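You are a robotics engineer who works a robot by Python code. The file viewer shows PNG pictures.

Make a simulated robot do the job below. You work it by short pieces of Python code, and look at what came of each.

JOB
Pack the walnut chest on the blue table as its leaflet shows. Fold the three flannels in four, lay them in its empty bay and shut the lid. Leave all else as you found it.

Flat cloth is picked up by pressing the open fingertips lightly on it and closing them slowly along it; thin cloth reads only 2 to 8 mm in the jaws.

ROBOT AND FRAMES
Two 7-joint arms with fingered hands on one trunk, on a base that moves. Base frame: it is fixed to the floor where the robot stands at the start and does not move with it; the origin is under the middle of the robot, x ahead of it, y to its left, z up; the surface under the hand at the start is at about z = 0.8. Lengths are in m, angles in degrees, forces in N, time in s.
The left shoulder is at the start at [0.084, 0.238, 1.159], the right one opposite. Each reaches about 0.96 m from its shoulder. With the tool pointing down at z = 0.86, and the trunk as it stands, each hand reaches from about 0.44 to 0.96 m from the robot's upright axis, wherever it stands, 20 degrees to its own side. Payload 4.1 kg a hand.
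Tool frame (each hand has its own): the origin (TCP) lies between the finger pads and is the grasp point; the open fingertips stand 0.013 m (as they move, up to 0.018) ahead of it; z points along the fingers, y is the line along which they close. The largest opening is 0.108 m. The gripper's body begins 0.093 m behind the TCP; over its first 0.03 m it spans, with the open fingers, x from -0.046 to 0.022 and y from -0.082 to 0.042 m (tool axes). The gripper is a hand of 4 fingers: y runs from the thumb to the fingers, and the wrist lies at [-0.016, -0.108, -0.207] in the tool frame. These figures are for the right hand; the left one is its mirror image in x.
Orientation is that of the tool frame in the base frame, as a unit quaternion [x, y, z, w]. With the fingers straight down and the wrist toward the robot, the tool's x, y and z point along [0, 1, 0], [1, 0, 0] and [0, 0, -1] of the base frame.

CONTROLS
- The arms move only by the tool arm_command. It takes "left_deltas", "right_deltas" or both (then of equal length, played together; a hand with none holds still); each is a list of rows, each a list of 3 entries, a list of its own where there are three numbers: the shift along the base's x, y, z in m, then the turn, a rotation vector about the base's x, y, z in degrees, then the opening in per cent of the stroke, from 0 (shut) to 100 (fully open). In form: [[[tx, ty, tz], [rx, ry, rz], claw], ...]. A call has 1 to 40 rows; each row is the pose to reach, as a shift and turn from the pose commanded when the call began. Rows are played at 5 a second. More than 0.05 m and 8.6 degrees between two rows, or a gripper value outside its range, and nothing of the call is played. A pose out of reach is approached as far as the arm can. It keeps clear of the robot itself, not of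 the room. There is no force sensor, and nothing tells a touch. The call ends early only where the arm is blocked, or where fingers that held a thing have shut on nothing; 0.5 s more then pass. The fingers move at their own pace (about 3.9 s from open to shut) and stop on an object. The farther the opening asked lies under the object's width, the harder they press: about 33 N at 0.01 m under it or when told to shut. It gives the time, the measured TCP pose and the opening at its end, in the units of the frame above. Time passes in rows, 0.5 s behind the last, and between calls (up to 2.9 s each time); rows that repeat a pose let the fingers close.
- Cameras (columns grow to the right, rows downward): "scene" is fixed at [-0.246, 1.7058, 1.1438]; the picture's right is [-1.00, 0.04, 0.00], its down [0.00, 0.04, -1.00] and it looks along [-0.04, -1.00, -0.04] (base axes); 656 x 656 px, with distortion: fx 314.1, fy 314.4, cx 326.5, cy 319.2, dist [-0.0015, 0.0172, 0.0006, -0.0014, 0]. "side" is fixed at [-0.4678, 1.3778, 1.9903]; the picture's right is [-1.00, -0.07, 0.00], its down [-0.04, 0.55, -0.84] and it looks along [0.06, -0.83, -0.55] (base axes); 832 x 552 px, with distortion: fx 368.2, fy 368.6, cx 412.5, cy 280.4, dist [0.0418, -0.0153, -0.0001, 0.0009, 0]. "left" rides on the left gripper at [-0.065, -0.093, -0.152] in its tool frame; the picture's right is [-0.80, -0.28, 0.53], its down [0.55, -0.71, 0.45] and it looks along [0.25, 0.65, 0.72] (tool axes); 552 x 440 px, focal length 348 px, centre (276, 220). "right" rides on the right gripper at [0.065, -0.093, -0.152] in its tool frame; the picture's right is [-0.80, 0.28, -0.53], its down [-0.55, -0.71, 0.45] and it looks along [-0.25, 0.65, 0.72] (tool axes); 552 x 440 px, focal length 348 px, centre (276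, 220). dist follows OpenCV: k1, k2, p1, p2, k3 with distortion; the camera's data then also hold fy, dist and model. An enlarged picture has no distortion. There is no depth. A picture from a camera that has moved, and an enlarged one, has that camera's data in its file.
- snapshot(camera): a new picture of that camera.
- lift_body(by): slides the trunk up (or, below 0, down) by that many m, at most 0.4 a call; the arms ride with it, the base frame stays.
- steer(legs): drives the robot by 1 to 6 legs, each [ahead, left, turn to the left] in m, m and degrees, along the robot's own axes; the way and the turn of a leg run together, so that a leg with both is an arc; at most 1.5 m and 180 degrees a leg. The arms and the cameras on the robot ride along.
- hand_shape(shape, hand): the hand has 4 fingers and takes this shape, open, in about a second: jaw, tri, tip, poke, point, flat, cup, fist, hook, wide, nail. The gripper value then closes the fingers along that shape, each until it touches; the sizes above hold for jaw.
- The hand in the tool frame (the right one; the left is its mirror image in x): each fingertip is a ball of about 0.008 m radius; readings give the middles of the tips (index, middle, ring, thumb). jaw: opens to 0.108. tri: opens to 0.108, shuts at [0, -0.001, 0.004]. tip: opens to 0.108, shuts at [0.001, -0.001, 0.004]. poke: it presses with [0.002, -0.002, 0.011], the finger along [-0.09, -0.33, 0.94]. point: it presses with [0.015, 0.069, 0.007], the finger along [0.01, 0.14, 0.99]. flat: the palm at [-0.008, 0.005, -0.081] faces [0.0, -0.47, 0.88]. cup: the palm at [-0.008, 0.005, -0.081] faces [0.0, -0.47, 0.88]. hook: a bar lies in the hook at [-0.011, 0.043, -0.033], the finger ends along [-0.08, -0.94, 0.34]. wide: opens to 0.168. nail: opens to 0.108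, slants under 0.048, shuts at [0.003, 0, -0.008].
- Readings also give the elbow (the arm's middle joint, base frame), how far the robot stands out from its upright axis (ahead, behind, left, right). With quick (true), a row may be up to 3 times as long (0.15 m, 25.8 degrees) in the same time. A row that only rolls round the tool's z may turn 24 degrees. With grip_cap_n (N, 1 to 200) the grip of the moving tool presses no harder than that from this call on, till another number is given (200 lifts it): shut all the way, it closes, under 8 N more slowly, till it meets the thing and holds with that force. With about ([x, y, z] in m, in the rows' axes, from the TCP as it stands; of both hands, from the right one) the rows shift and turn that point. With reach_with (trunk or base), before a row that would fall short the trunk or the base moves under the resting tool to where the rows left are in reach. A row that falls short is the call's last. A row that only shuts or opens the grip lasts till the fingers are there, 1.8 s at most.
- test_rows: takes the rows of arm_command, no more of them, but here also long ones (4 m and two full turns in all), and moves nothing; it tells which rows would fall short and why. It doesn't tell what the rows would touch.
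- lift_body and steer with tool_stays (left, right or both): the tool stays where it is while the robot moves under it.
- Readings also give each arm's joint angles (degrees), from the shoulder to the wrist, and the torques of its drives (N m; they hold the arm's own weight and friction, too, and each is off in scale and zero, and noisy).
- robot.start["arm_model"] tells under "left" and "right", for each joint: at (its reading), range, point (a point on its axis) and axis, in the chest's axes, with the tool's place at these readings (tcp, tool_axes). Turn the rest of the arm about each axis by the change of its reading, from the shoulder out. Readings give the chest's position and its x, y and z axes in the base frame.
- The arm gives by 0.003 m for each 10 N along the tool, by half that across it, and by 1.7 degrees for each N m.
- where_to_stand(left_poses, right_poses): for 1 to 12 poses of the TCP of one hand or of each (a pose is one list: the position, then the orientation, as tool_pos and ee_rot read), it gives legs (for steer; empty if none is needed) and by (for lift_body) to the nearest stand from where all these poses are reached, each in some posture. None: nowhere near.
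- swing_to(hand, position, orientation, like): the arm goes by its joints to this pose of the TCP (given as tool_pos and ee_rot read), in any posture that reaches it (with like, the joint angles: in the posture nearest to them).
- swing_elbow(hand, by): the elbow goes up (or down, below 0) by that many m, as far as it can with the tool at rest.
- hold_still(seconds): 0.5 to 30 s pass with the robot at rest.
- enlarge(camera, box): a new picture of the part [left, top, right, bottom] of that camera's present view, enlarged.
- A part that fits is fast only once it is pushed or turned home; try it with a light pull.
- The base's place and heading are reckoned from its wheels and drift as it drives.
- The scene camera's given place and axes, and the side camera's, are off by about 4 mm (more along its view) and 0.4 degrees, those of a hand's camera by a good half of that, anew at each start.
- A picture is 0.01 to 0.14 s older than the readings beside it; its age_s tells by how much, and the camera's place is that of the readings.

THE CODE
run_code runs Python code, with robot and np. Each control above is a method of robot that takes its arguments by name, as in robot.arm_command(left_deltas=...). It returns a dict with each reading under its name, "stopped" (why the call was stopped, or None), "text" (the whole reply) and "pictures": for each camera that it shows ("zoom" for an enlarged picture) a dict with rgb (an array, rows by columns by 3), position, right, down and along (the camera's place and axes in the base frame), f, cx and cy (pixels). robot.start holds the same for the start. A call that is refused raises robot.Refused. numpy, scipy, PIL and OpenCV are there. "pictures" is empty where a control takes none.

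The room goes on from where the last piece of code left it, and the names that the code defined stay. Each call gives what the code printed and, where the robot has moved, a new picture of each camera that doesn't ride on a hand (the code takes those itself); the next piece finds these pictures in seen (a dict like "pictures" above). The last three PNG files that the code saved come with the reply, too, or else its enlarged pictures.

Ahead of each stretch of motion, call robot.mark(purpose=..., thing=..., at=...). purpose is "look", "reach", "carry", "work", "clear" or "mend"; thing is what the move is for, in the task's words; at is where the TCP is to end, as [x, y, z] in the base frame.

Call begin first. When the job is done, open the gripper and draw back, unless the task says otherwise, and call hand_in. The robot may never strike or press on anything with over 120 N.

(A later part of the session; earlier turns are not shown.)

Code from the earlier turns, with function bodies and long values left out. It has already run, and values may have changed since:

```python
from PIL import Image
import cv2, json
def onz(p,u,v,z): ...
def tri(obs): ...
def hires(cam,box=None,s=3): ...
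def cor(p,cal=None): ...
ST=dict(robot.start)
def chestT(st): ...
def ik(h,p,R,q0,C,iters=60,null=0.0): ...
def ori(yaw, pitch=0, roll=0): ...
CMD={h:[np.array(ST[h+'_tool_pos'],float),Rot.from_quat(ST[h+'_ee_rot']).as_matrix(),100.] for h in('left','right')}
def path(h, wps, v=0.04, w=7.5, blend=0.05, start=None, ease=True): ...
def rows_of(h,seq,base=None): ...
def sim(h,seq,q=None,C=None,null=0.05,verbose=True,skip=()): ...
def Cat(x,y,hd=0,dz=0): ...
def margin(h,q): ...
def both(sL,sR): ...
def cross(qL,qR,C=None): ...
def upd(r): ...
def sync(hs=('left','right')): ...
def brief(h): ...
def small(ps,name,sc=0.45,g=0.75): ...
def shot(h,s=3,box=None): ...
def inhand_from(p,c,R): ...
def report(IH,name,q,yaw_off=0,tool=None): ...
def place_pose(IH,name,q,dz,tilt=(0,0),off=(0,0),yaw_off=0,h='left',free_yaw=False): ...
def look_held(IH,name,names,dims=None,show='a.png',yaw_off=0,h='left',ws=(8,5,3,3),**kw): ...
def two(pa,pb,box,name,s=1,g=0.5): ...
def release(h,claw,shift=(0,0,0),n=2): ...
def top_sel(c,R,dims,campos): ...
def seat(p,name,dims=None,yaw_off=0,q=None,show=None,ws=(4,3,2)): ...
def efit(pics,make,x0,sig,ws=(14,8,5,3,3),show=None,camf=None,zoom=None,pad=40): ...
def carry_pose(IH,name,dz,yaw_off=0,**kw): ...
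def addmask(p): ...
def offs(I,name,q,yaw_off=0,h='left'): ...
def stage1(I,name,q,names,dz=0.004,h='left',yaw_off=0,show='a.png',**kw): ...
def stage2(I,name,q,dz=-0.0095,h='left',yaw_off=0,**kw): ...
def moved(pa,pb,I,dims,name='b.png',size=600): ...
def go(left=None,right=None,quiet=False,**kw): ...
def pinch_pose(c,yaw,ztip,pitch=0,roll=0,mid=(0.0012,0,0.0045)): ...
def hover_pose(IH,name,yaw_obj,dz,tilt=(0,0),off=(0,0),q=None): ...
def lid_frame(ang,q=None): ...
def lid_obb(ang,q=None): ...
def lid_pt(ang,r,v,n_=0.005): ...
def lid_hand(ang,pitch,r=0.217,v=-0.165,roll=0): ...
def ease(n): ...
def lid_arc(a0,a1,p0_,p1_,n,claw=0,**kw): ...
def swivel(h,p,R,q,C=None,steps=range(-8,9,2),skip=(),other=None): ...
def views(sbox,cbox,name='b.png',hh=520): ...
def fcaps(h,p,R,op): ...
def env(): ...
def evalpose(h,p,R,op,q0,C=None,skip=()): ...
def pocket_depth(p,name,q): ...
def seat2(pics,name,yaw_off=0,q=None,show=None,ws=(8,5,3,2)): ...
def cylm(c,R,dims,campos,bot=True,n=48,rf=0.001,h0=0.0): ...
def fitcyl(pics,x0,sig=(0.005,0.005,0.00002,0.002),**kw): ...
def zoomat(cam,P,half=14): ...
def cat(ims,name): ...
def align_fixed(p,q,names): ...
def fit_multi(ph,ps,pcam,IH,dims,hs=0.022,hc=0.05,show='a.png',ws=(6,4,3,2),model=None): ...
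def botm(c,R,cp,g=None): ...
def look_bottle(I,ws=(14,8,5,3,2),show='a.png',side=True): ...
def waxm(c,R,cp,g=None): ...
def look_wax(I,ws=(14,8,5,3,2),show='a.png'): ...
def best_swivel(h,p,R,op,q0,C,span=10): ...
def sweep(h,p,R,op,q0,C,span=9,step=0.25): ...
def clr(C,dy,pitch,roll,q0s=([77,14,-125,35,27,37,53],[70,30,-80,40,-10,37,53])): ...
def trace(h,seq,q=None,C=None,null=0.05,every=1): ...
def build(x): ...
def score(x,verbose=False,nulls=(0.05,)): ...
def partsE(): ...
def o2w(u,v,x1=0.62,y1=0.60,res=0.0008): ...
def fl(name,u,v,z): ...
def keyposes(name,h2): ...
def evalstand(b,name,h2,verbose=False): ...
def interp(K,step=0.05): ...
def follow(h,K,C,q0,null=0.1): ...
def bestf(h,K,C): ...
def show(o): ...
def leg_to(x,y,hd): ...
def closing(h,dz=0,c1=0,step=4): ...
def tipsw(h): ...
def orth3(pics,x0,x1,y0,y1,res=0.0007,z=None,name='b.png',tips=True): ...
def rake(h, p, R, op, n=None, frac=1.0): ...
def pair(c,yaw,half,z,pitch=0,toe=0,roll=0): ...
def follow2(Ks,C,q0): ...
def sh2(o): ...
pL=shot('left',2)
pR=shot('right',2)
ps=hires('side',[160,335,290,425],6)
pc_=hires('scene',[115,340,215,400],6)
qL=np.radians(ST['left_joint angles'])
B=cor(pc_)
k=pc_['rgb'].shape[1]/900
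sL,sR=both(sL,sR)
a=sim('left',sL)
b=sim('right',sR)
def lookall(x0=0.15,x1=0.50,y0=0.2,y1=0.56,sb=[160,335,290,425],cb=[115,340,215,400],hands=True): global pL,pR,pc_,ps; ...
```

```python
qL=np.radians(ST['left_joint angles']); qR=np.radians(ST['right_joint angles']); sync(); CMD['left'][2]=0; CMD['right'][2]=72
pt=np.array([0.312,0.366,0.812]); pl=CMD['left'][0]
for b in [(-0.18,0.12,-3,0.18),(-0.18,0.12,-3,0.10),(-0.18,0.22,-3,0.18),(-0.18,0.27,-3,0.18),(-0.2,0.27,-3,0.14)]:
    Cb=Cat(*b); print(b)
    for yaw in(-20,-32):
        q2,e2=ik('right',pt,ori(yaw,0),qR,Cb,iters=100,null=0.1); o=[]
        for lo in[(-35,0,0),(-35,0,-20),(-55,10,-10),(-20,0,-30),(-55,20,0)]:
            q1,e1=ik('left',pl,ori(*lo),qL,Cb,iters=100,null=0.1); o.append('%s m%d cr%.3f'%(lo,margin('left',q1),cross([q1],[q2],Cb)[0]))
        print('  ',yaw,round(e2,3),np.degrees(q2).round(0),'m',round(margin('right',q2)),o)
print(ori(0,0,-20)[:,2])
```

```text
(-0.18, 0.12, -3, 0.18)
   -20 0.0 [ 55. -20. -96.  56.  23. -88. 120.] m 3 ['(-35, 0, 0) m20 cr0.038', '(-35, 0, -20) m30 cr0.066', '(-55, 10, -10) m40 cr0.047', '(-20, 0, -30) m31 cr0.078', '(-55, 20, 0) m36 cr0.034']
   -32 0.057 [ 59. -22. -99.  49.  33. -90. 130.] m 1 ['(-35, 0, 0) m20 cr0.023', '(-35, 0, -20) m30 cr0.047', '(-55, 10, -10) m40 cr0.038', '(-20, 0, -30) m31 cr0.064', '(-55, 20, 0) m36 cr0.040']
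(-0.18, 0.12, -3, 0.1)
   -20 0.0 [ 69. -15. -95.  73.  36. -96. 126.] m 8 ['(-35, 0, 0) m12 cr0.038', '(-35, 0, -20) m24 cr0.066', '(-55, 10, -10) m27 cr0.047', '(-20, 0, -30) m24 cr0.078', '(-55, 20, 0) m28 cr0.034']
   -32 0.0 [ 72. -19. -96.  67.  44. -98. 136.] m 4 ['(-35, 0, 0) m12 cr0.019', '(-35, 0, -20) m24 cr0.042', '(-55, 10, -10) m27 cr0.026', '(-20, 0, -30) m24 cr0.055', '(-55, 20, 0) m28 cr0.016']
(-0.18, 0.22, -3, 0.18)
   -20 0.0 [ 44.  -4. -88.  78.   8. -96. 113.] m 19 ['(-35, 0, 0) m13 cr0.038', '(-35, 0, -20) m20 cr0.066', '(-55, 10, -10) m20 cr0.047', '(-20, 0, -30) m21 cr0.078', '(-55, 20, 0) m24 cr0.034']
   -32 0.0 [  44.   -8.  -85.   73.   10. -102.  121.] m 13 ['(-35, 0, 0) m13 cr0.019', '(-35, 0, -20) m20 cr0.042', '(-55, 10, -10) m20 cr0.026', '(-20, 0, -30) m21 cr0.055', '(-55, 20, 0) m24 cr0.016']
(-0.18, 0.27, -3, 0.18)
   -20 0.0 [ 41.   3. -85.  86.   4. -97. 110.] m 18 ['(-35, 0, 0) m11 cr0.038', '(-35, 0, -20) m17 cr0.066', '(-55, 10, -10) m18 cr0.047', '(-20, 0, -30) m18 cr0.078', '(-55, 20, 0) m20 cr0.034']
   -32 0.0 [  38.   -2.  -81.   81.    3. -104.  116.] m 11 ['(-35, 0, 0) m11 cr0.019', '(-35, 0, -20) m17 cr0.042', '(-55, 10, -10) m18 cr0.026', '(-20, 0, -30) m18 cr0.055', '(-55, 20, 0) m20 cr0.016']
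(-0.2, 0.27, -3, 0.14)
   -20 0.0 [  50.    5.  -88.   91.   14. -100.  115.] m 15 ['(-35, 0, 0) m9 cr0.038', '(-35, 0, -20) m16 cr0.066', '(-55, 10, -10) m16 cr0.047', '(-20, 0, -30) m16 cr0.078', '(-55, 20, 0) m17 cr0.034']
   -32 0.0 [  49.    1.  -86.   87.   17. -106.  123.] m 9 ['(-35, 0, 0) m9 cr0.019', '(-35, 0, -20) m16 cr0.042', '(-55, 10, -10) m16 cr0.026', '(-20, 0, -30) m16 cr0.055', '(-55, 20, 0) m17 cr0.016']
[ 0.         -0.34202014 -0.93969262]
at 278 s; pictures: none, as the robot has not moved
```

```python
robot.mark(purpose='mend',thing='cream flannel',at=[0.315,0.371,0.812])
r=robot.steer(legs=[leg_to(-0.18,0.232,-3)],tool_stays='both'); upd(r); sync(); print(r['stopped'],ST['robot x, y, heading'],ST['chest position']); brief('left'); brief('right')
Rr=ori(-36,0.3); pt=np.array([0.315,0.371,0.8118])
sL=path('left',[(CMD['left'][0]+[0.008,0.003,0.002],ori(-30,0,-22),0)],w=6)
sR=path('right',[((0.30,0.30,0.89),ori(-15,0.3),52,0.012),(pt+[0,0,0.042],Rr,50,0.016)])
sL,sR=both(sL,sR); a=sim('left',sL); b=sim('right',sR); print(cross(a,b),min(margin('right',q) for q in b)); 
t_=robot.test_rows(left_deltas=rows_of('left',sL+[sL[-1]]),right_deltas=rows_of('right',sR+[(pt,Rr,50)]))['text']; print(t_[:500])
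if t_.startswith('every row'):
    r=go(left=sL,right=sR); lookall()
```

```text
None [-0.1866, 0.2351, -3.0] [-0.18, 0.2376, 1.3336]
left t 281.5 pos [0.2959 0.5083 0.9121] err mm [0. 0. 0.] deg [0. 0. 0.] open 0.0 q [ -1.  50. -36. 133.   5. -74.  59.] elb [-0.069, 0.752, 1.073] trunk 1.334
right t 281.5 pos [0.2708 0.2519 0.9189] err mm [0. 0. 0.] deg [0. 0. 0.] open 0.0807 q [ 51.  25. -92. 123.  10. -96. 101.] elb [0.184, -0.113, 1.117] trunk 1.334
left 13 rows ikerr 0.0 q [ 10.  72. -40. 122.  67. -34.  22.] elbow [-0.02  0.82  1.21] {}
right 13 rows ikerr 0.0 q [  53.   -5.  -88.   81.   23. -107.  130.] elbow [0.17 0.09 1.1 ] {}
(np.float64(0.03577672195945748), 'palm1', 'cam', 12) 7.734280637695621
every row is in reach
left fingertips at the last pose, as now bent (base frame): [[0.303, 0.502, 0.912], [0.312, 0.515, 0.906], [0.317, 0.532, 0.904], [0.294, 0.514, 0.912]]
right fingertips at the last pose, as now bent (base frame): [[0.358, 0.352, 0.807], [0.347, 0.337, 0.808], [0.337, 0.322, 0.811], [0.274, 0.395, 0.808]]
left t 284.6 pos [0.3046 0.5113 0.9144] err mm [0.7 0.  0.3] deg [0.06 0.   0.02] open 0.0 q [  8.  72. -38. 123.  66. -35.  22.] elb [-0.022, 0.824, 1.201] trunk 1.334
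right t 284.6 pos [0.3153 0.3713 0.8538] err mm [0.3 0.3 0. ] deg [-0.28  0.14 -0.1 ] open 0.0544 q [  51.   -5.  -86.   81.   20. -108.  128.] elb [0.164, 0.086, 1.087] trunk 1.334
at 285 s; pictures: scene, side, b.png, a.png, c.png
```

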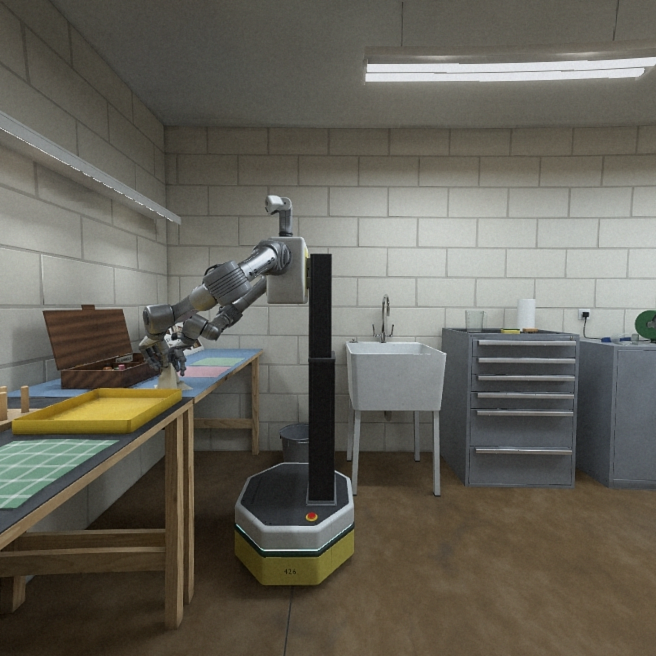

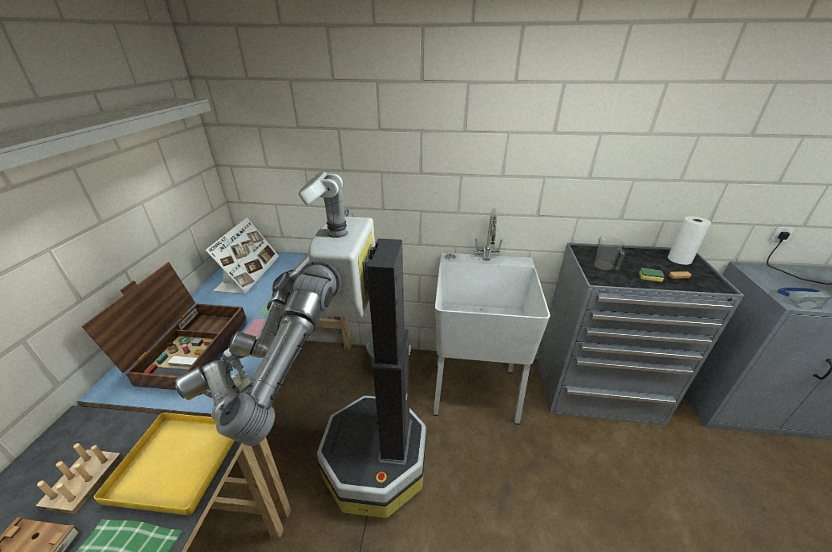

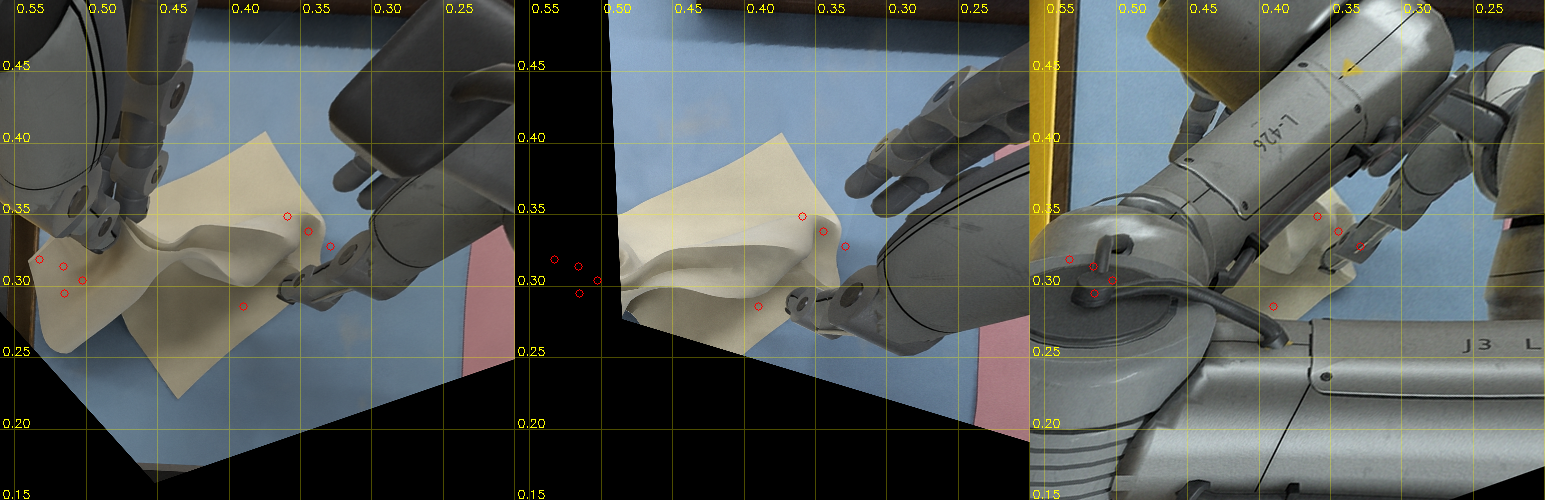

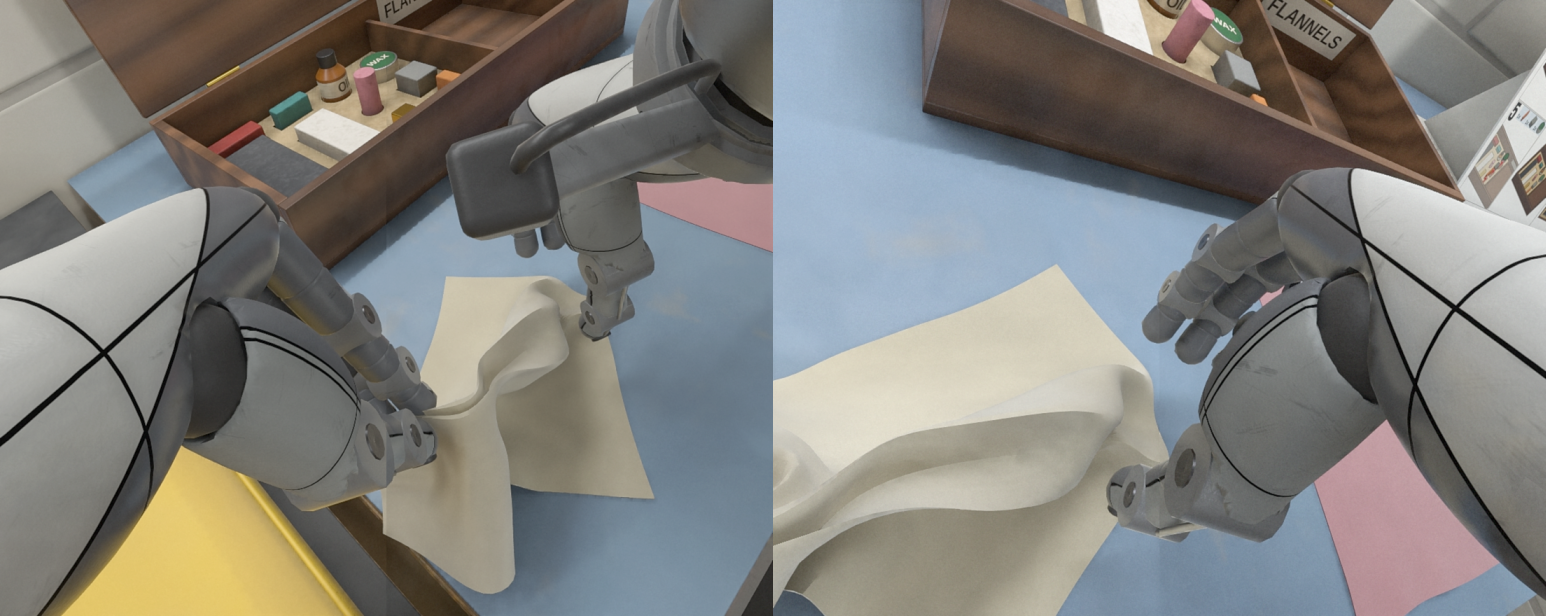

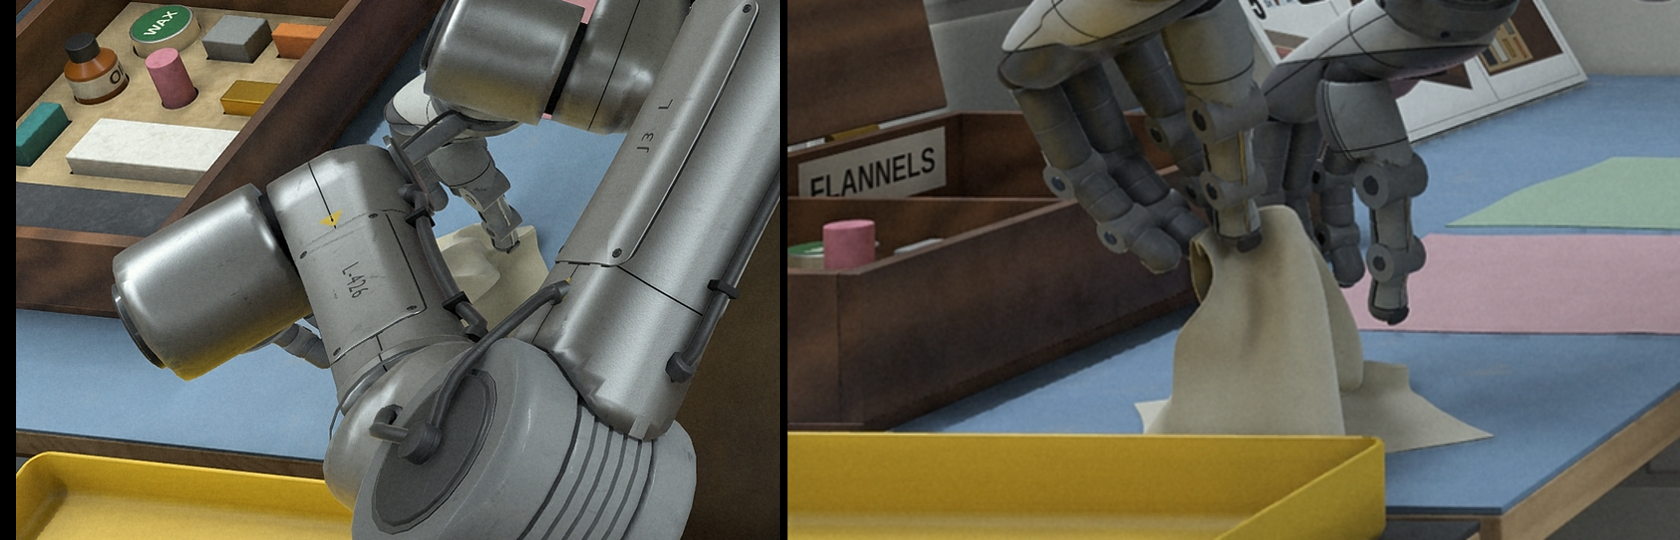

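```python
Rr=ori(-32,0.3); pt=np.array([0.3125,0.3725,0.8117])
sR=path('right',[(pt+[0.004,-0.002,0.015],Rr,50,0.012),(pt,Rr,50,0.005)]); sR+=rake('right',pt,Rr,0.054,frac=0.6)
r=go(right=sR); print(tipsw('right').round(4)); lookall()
```

```text
right t 289.1 pos [0.299  0.3809 0.8141] err mm [ 0.2 -0.2  2.4] deg [-0.29 -0.12 -0.  ] open 0.0 q [  56.   -6.  -98.   79.   28. -100.  136.] elb [0.179, 0.094, 1.107] trunk 1.333
[[0.304  0.3858 0.81  ]
 [0.2957 0.3728 0.8092]
 [0.2847 0.3576 0.8138]
 [0.2879 0.3874 0.8107]]
at 290 s; pictures: scene, side, b.png, a.png, c.png
```

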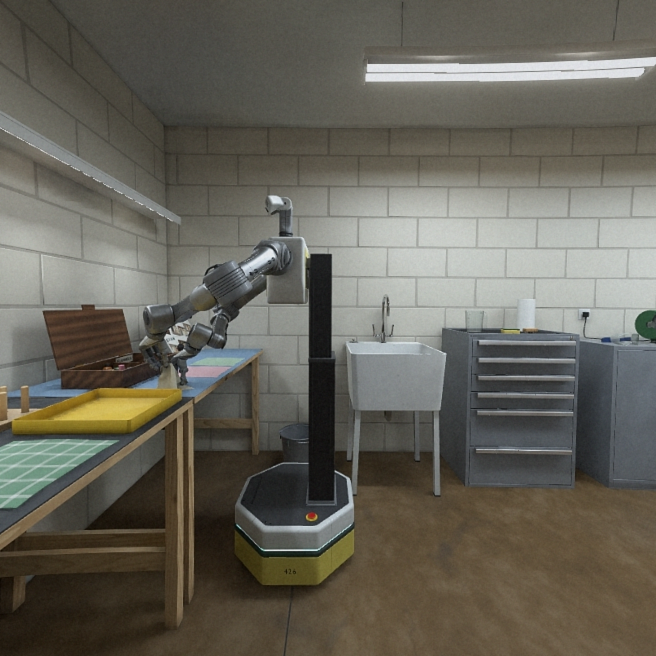

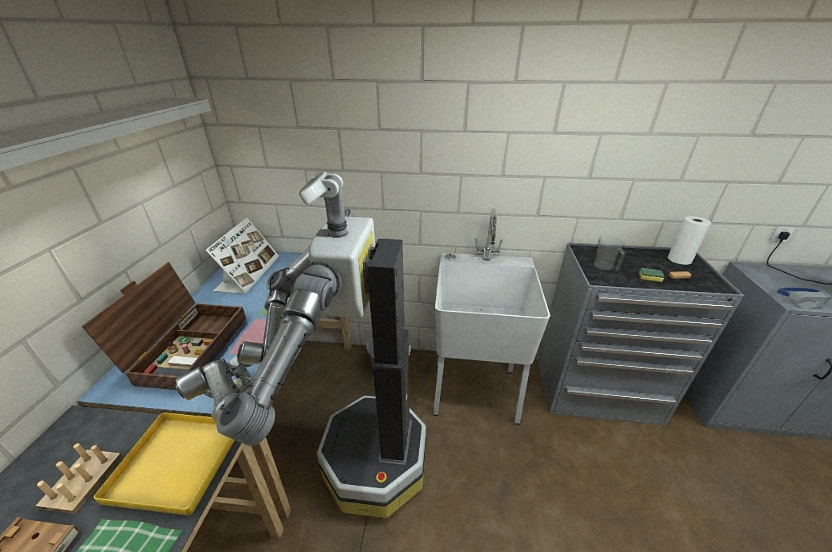

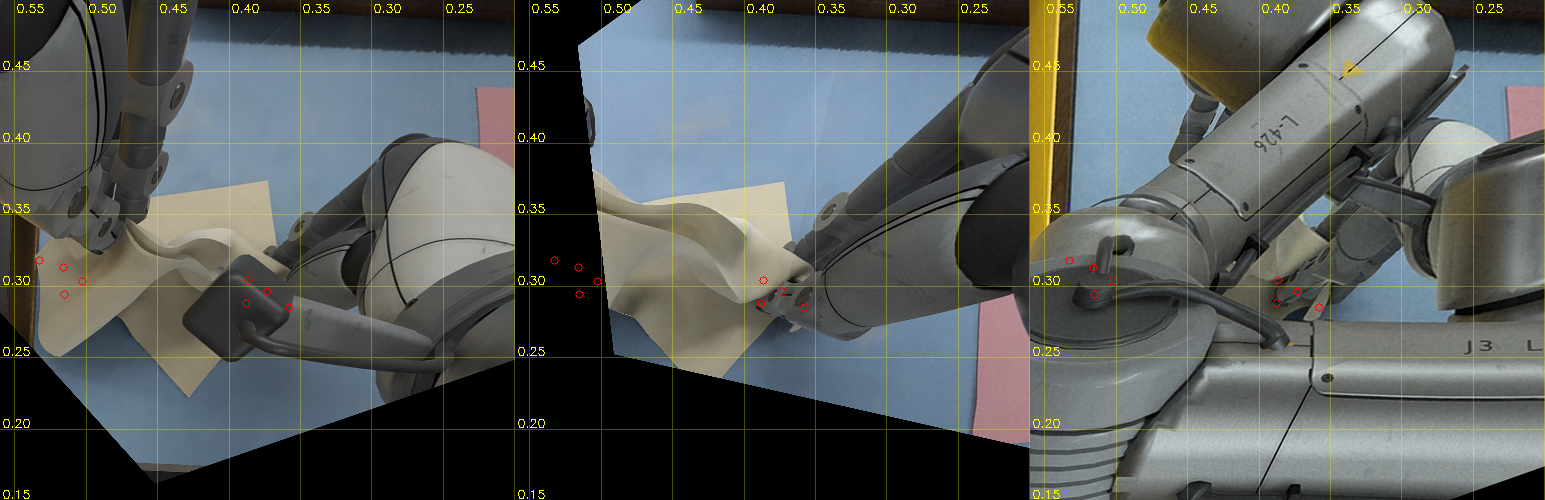

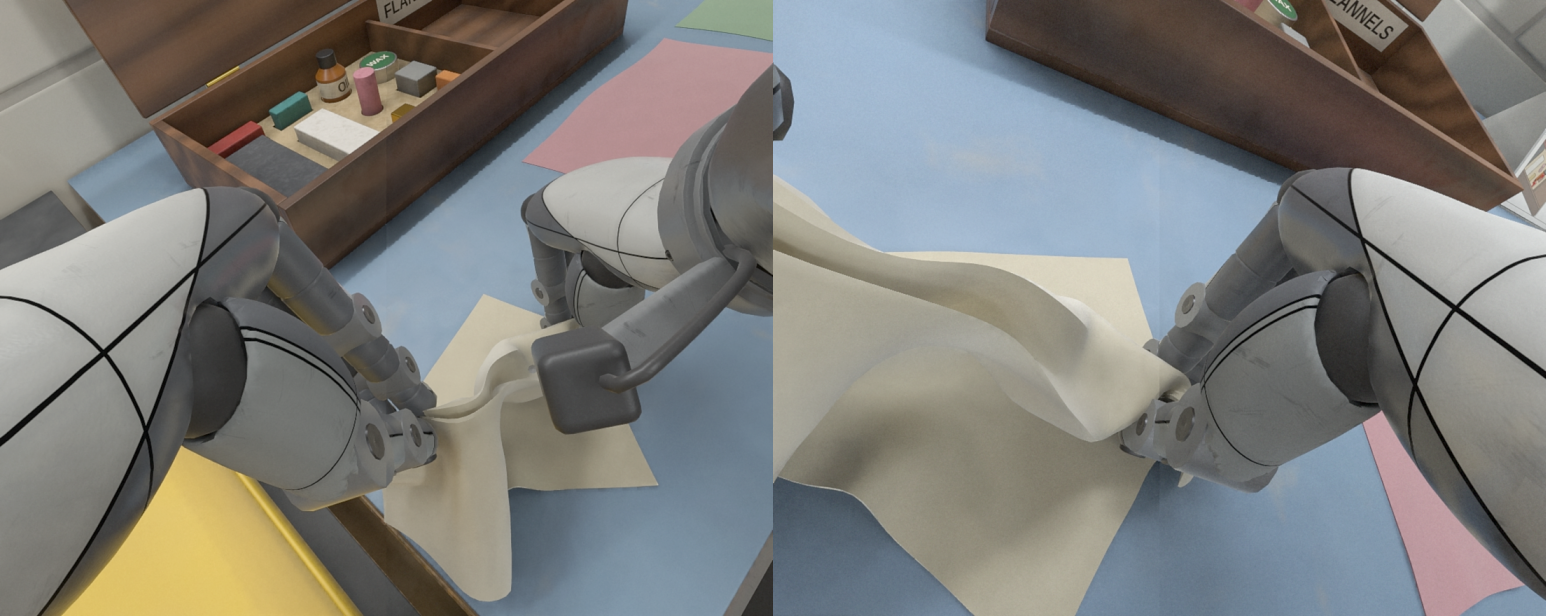

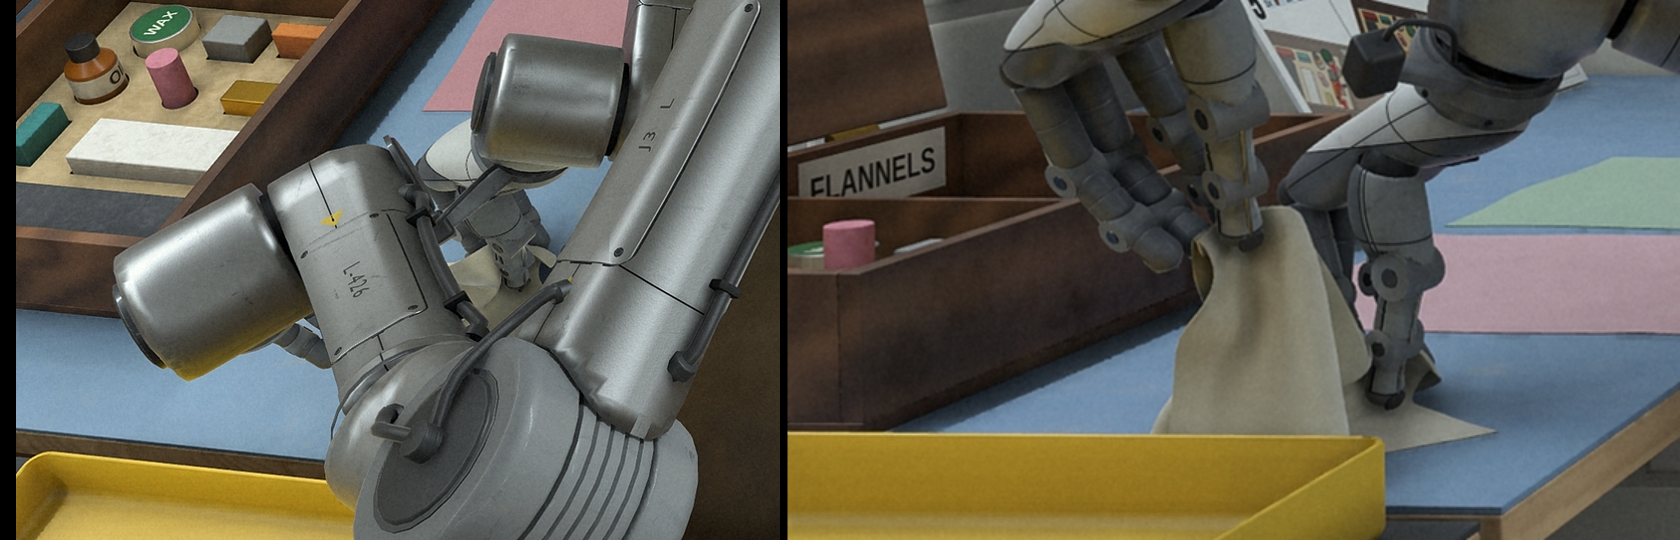

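```python
sync(); CMD['left'][2]=0; CMD['right'][2]=0
K=pair((0.385,0.378),-4,0.098,0.945,5)
sR=path('right',[((0.305,0.36,0.855),ori(-22,1),0,0.012),((0.335,0.305,0.92),ori(-8,3),0,0.018),(K['right'][0],K['right'][1],0,0.014)])
n=len(sR)
sL=path('left',[((0.31,0.512,0.925),ori(-28,0,-20),0,0.003),((0.34,0.495,0.94),ori(-12,3,-8),0,0.009),(K['left'][0],K['left'][1],0,0.013)])
print(len(sL),len(sR)); sL,sR=both(sL,sR); print([round(float(np.linalg.norm(a[0]-b[0])),3) for a,b in zip(sL,sR)])
a=sim('left',sL); b=sim('right',sR); print(cross(a,b))
t_=robot.test_rows(left_deltas=rows_of('left',sL),right_deltas=rows_of('right',sR))['text']; print(t_[:300])
if t_.startswith('every row') and max(np.linalg.norm(a[0]-b[0]) for a,b in zip(sL,sR))<0.203:
    robot.mark(purpose='work',thing='cream flannel',at=K['right'][0].round(3).tolist())
    r=go(left=sL,right=sR); lookall()
```

```text
15 15
[0.165, 0.164, 0.165, 0.166, 0.168, 0.171, 0.175, 0.179, 0.184, 0.188, 0.191, 0.192, 0.194, 0.195, 0.196]
left 15 rows ikerr 0.0 q [ 15.  49. -39. 124.  13. -73.  57.] elbow [0.03 0.74 1.08] {}
right 15 rows ikerr 0.0 q [ 67.  22. -95. 108.  22. -89. 112.] elbow [ 0.25 -0.06  1.2 ] {'table': (0.005, 'fm', 0)}
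(np.float64(0.024003077710842344), 'cam', 'cam', 14)
every row is in reach
left fingertips at the last pose, as now bent (base frame): [[0.395, 0.468, 0.94], [0.398, 0.485, 0.941], [0.395, 0.502, 0.945], [0.382, 0.475, 0.941]]
right fingertips at the last pose, as now bent (base frame): [[0.379, 0.289, 0.938], [0.381, 0.273, 0.937], [0.376, 0.254, 0.9
left t 293.4 pos [0.3912 0.4757 0.9447] err mm [-0.6 -0.1 -0.3] deg [ 0.01 -0.03 -0.06] open 0.0 q [ 14.  48. -38. 125.  12. -73.  56.] elb [0.024, 0.733, 1.081] trunk 1.334
right t 293.4 pos [0.3783 0.281  0.9428] err mm [ 0.1  0.8 -2.2] deg [-0.14  0.3   0.1 ] open 0.0 q [ 70.  22. -97. 109.  24. -88. 115.] elb [0.251, -0.06, 1.216] trunk 1.334
at 294 s; pictures: scene, side, b.png, a.png, c.png
```

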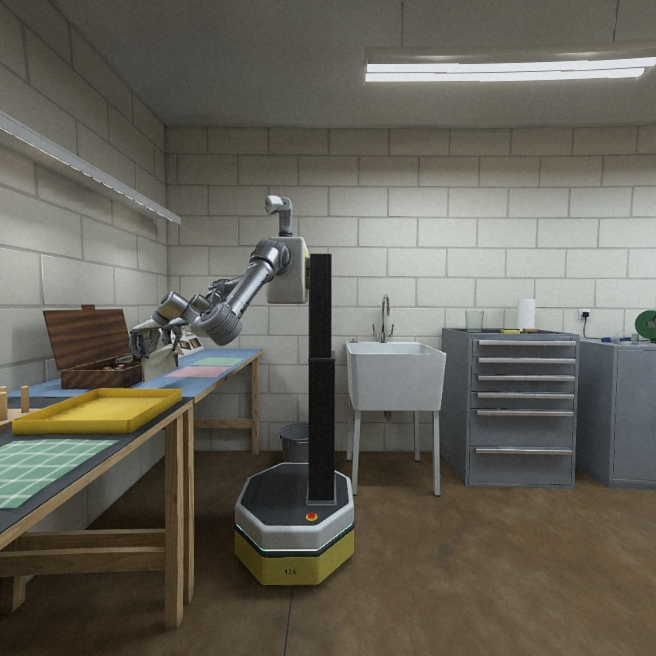

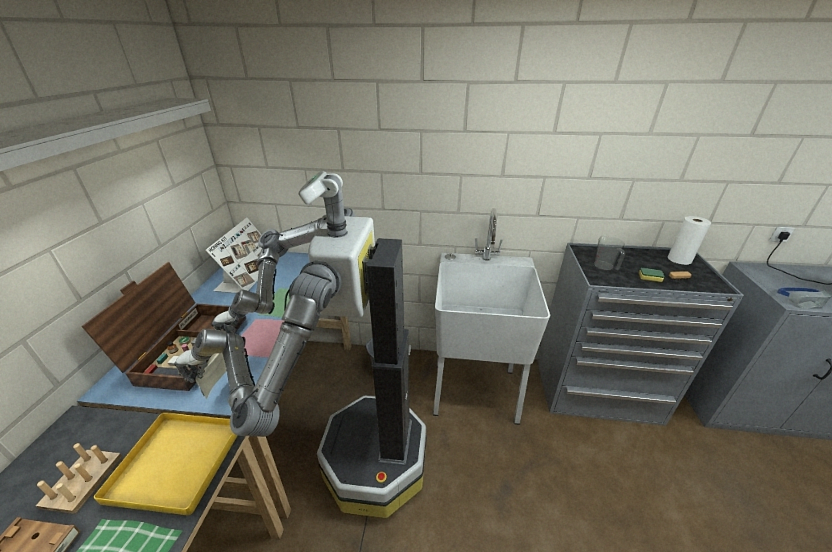

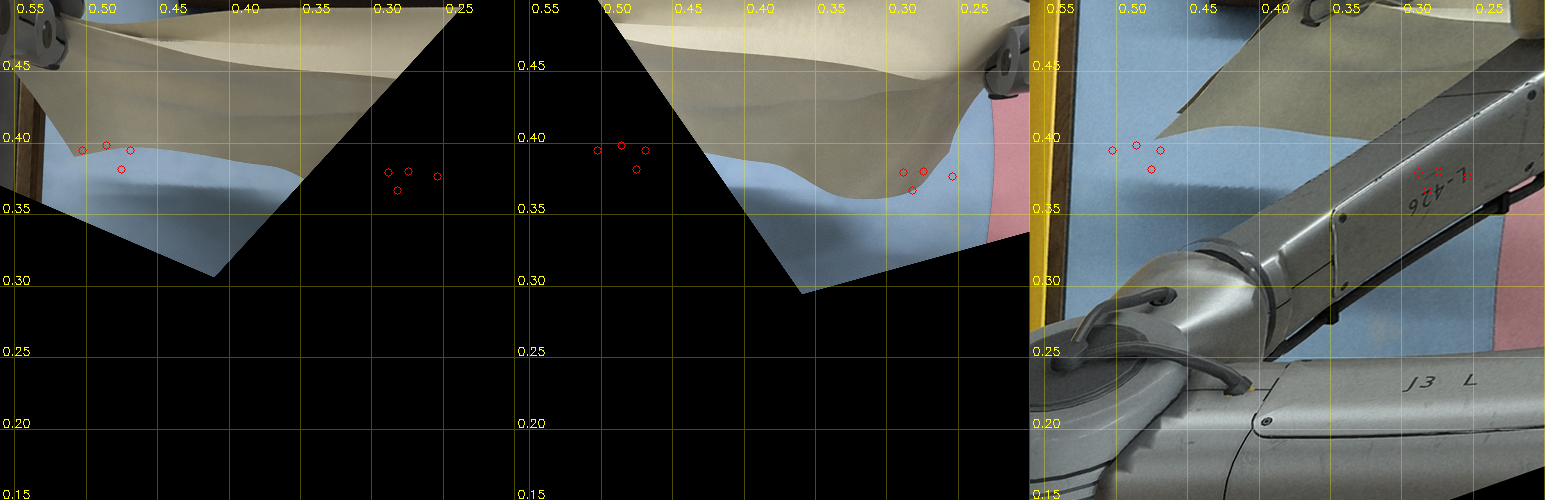

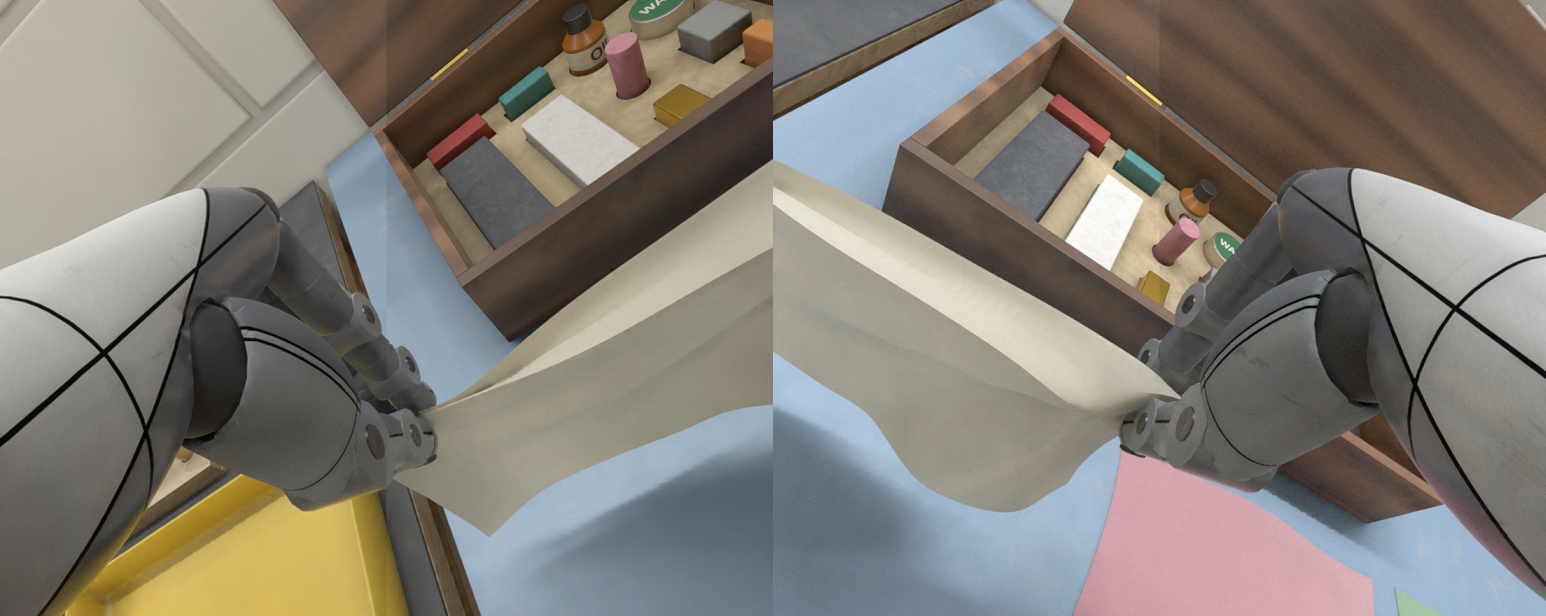

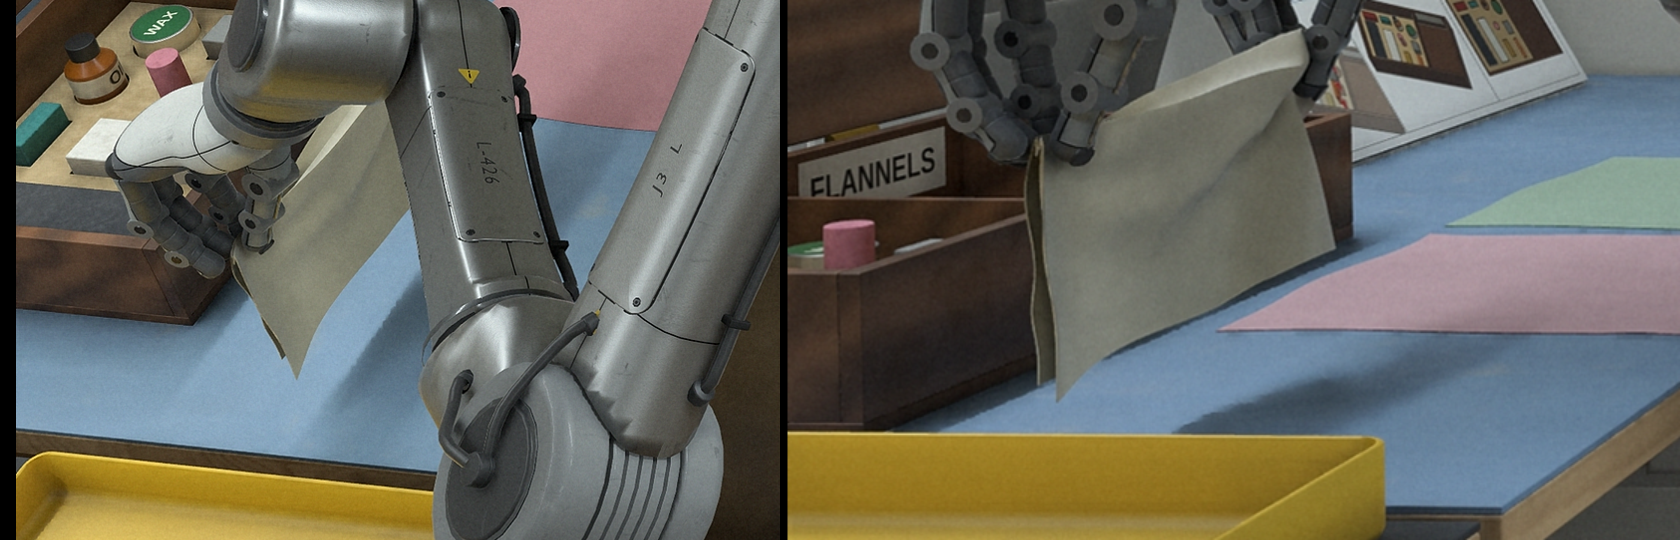

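```python
def tri2(a,b):
    ks=ps['rgb'].shape[0]/540; kc=pc_['rgb'].shape[0]/540; w=int(ps['rgb'].shape[1]/ks)
    return tri([(cor(ps),a[0]*ks,a[1]*ks),(cor(pc_),(b[0]-w)*kc,b[1]*kc)])
print(tri2((297,378),(1058,402)),tri2((283,358),(1038,385)))
def laypath(cy,yaw,half,x0,L,zend,p0,p1,extra=0.02):
    # hanging length L below the TCP; ends touch at x0; crease is drawn toward the robot
    d=np.array([np.cos(np.radians(yaw)),np.sin(np.radians(yaw))]); c=np.array([x0,cy]); zt=0.801+L; W=[]
    for s,z,pp in((-0.012,zt+0.022,p0),(0.012,zt-0.003,p0),(0.5*L+0.012,zend+0.62*(zt-zend),(p0+p1)/2),(0.85*L+extra*0.8,zend+0.2*(zt-zend),p1),(0.9*L+extra,zend,p1)):
        W.append(pair(c-s*d,yaw,half,z,pp))
    return W
W=laypath(0.374,-4,0.098,0.42,0.108,0.8195,8,28)
S={h:path(h,[(k[h][0],k[h][1],0,0.012) for k in W]) for h in('left','right')}; print(len(S['left']),len(S['right']),[k['left'][0].round(3) for k in W])
a=sim('left',S['left']); b=sim('right',S['right']); print(cross(a,b),min(margin('left',q) for q in a),min(margin('right',q) for q in b))
print(robot.test_rows(left_deltas=rows_of('left',both(S['left'],S['right'])[0]),right_deltas=rows_of('right',both(S['left'],S['right'])[1]))['text'])
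Image.fromarray(pc_['rgb'][:20,:20]).save('a.png')
```

```text
(array([0.37997672, 0.49601061, 0.83243204]), [0.0, 0.0]) (array([0.3940577 , 0.48472482, 0.83689798]), [0.0, 0.0])
21 21 [array([0.439, 0.471, 0.931]), array([0.415, 0.473, 0.906]), array([0.361, 0.476, 0.875]), array([0.319, 0.479, 0.837]), array([0.31, 0.48, 0.82])]
left 21 rows ikerr 0.0 q [-16.  30. -30. 106. -45. -29.  72.] elbow [-0.18  0.65  1.  ] {'table': (0.005, 'th', 20), 'tray': (0.023, 'fr', 19)}
right 21 rows ikerr 0.0 q [ 30.  12. -92.  89. -36. -89. 105.] elbow [ 0.07 -0.05  1.  ] {'table': (0.005, 'th', 20)}
(np.float64(0.024001995332118334), 'cam', 'cam', 5) 20.706916254561573 20.484706395074756
every row is in reach
left fingertips at the last pose, as now bent (base frame): [[0.315, 0.472, 0.817], [0.317, 0.489, 0.817], [0.312, 0.506, 0.82], [0.302, 0.479, 0.812]]
right fingertips at the last pose, as now bent (base frame): [[0.299, 0.293, 0.813], [0.301, 0.278, 0.814], [0.295, 0.258, 0.817], [0.287, 0.286, 0.807]]
at 294 s; pictures: scene, side, a.png
```

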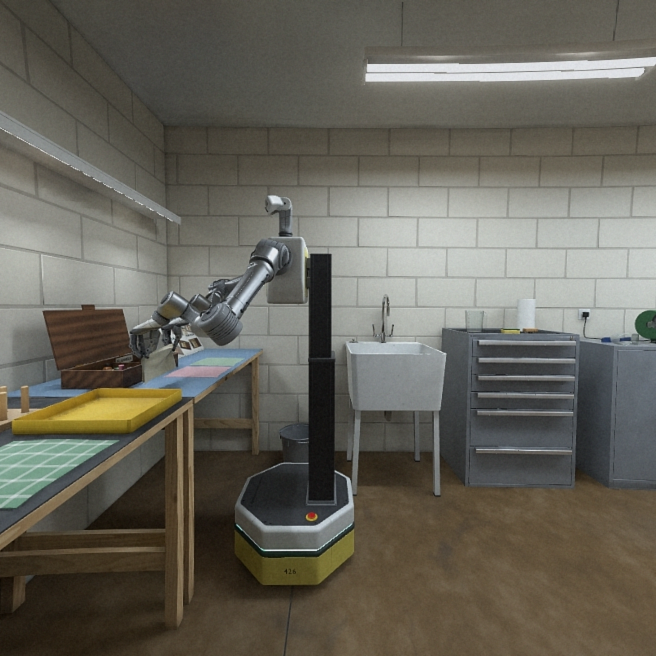

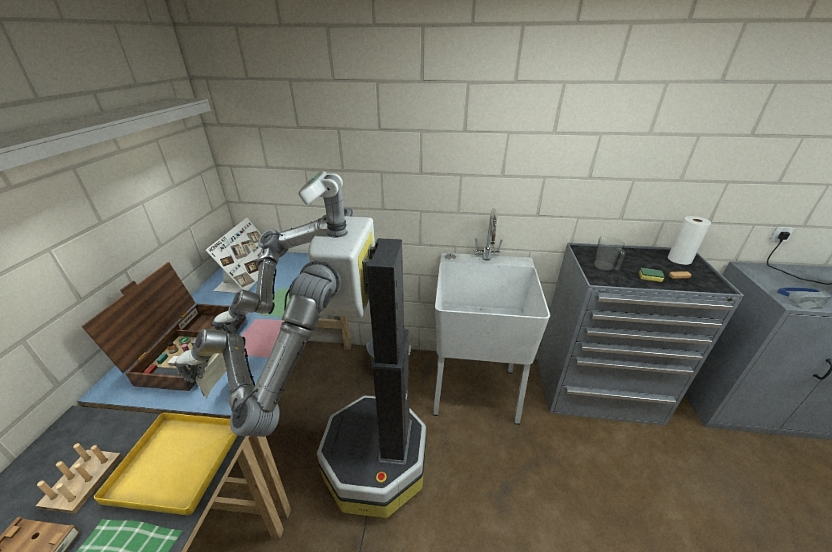

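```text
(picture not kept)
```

```python
W=laypath(0.374,-4,0.098,0.42,0.112,0.824,8,28)
S={h:path(h,[(k[h][0],k[h][1],0,0.012) for k in W]) for h in('left','right')}
robot.mark(purpose='work',thing='cream flannel',at=W[-1]['left'][0].round(3).tolist())
r=go(**S); lookall()
```

```text
left t 298.9 pos [0.3055 0.48   0.8239] err mm [-0.8 -0.2 -0.1] deg [ 0.36  0.15 -0.09] open 0.0 q [-17.  31. -31. 108. -45. -30.  72.] elb [-0.182, 0.657, 1.006] trunk 1.333
right t 298.9 pos [0.2924 0.2849 0.8215] err mm [-0.3  0.2 -2.5] deg [ 0.2   0.16 -0.13] open 0.0 q [  52.   10. -116.   95.  -12. -102.  130.] elb [0.179, -0.018, 1.087] trunk 1.333
at 299 s; pictures: scene, side, b.png, a.png, c.png
```

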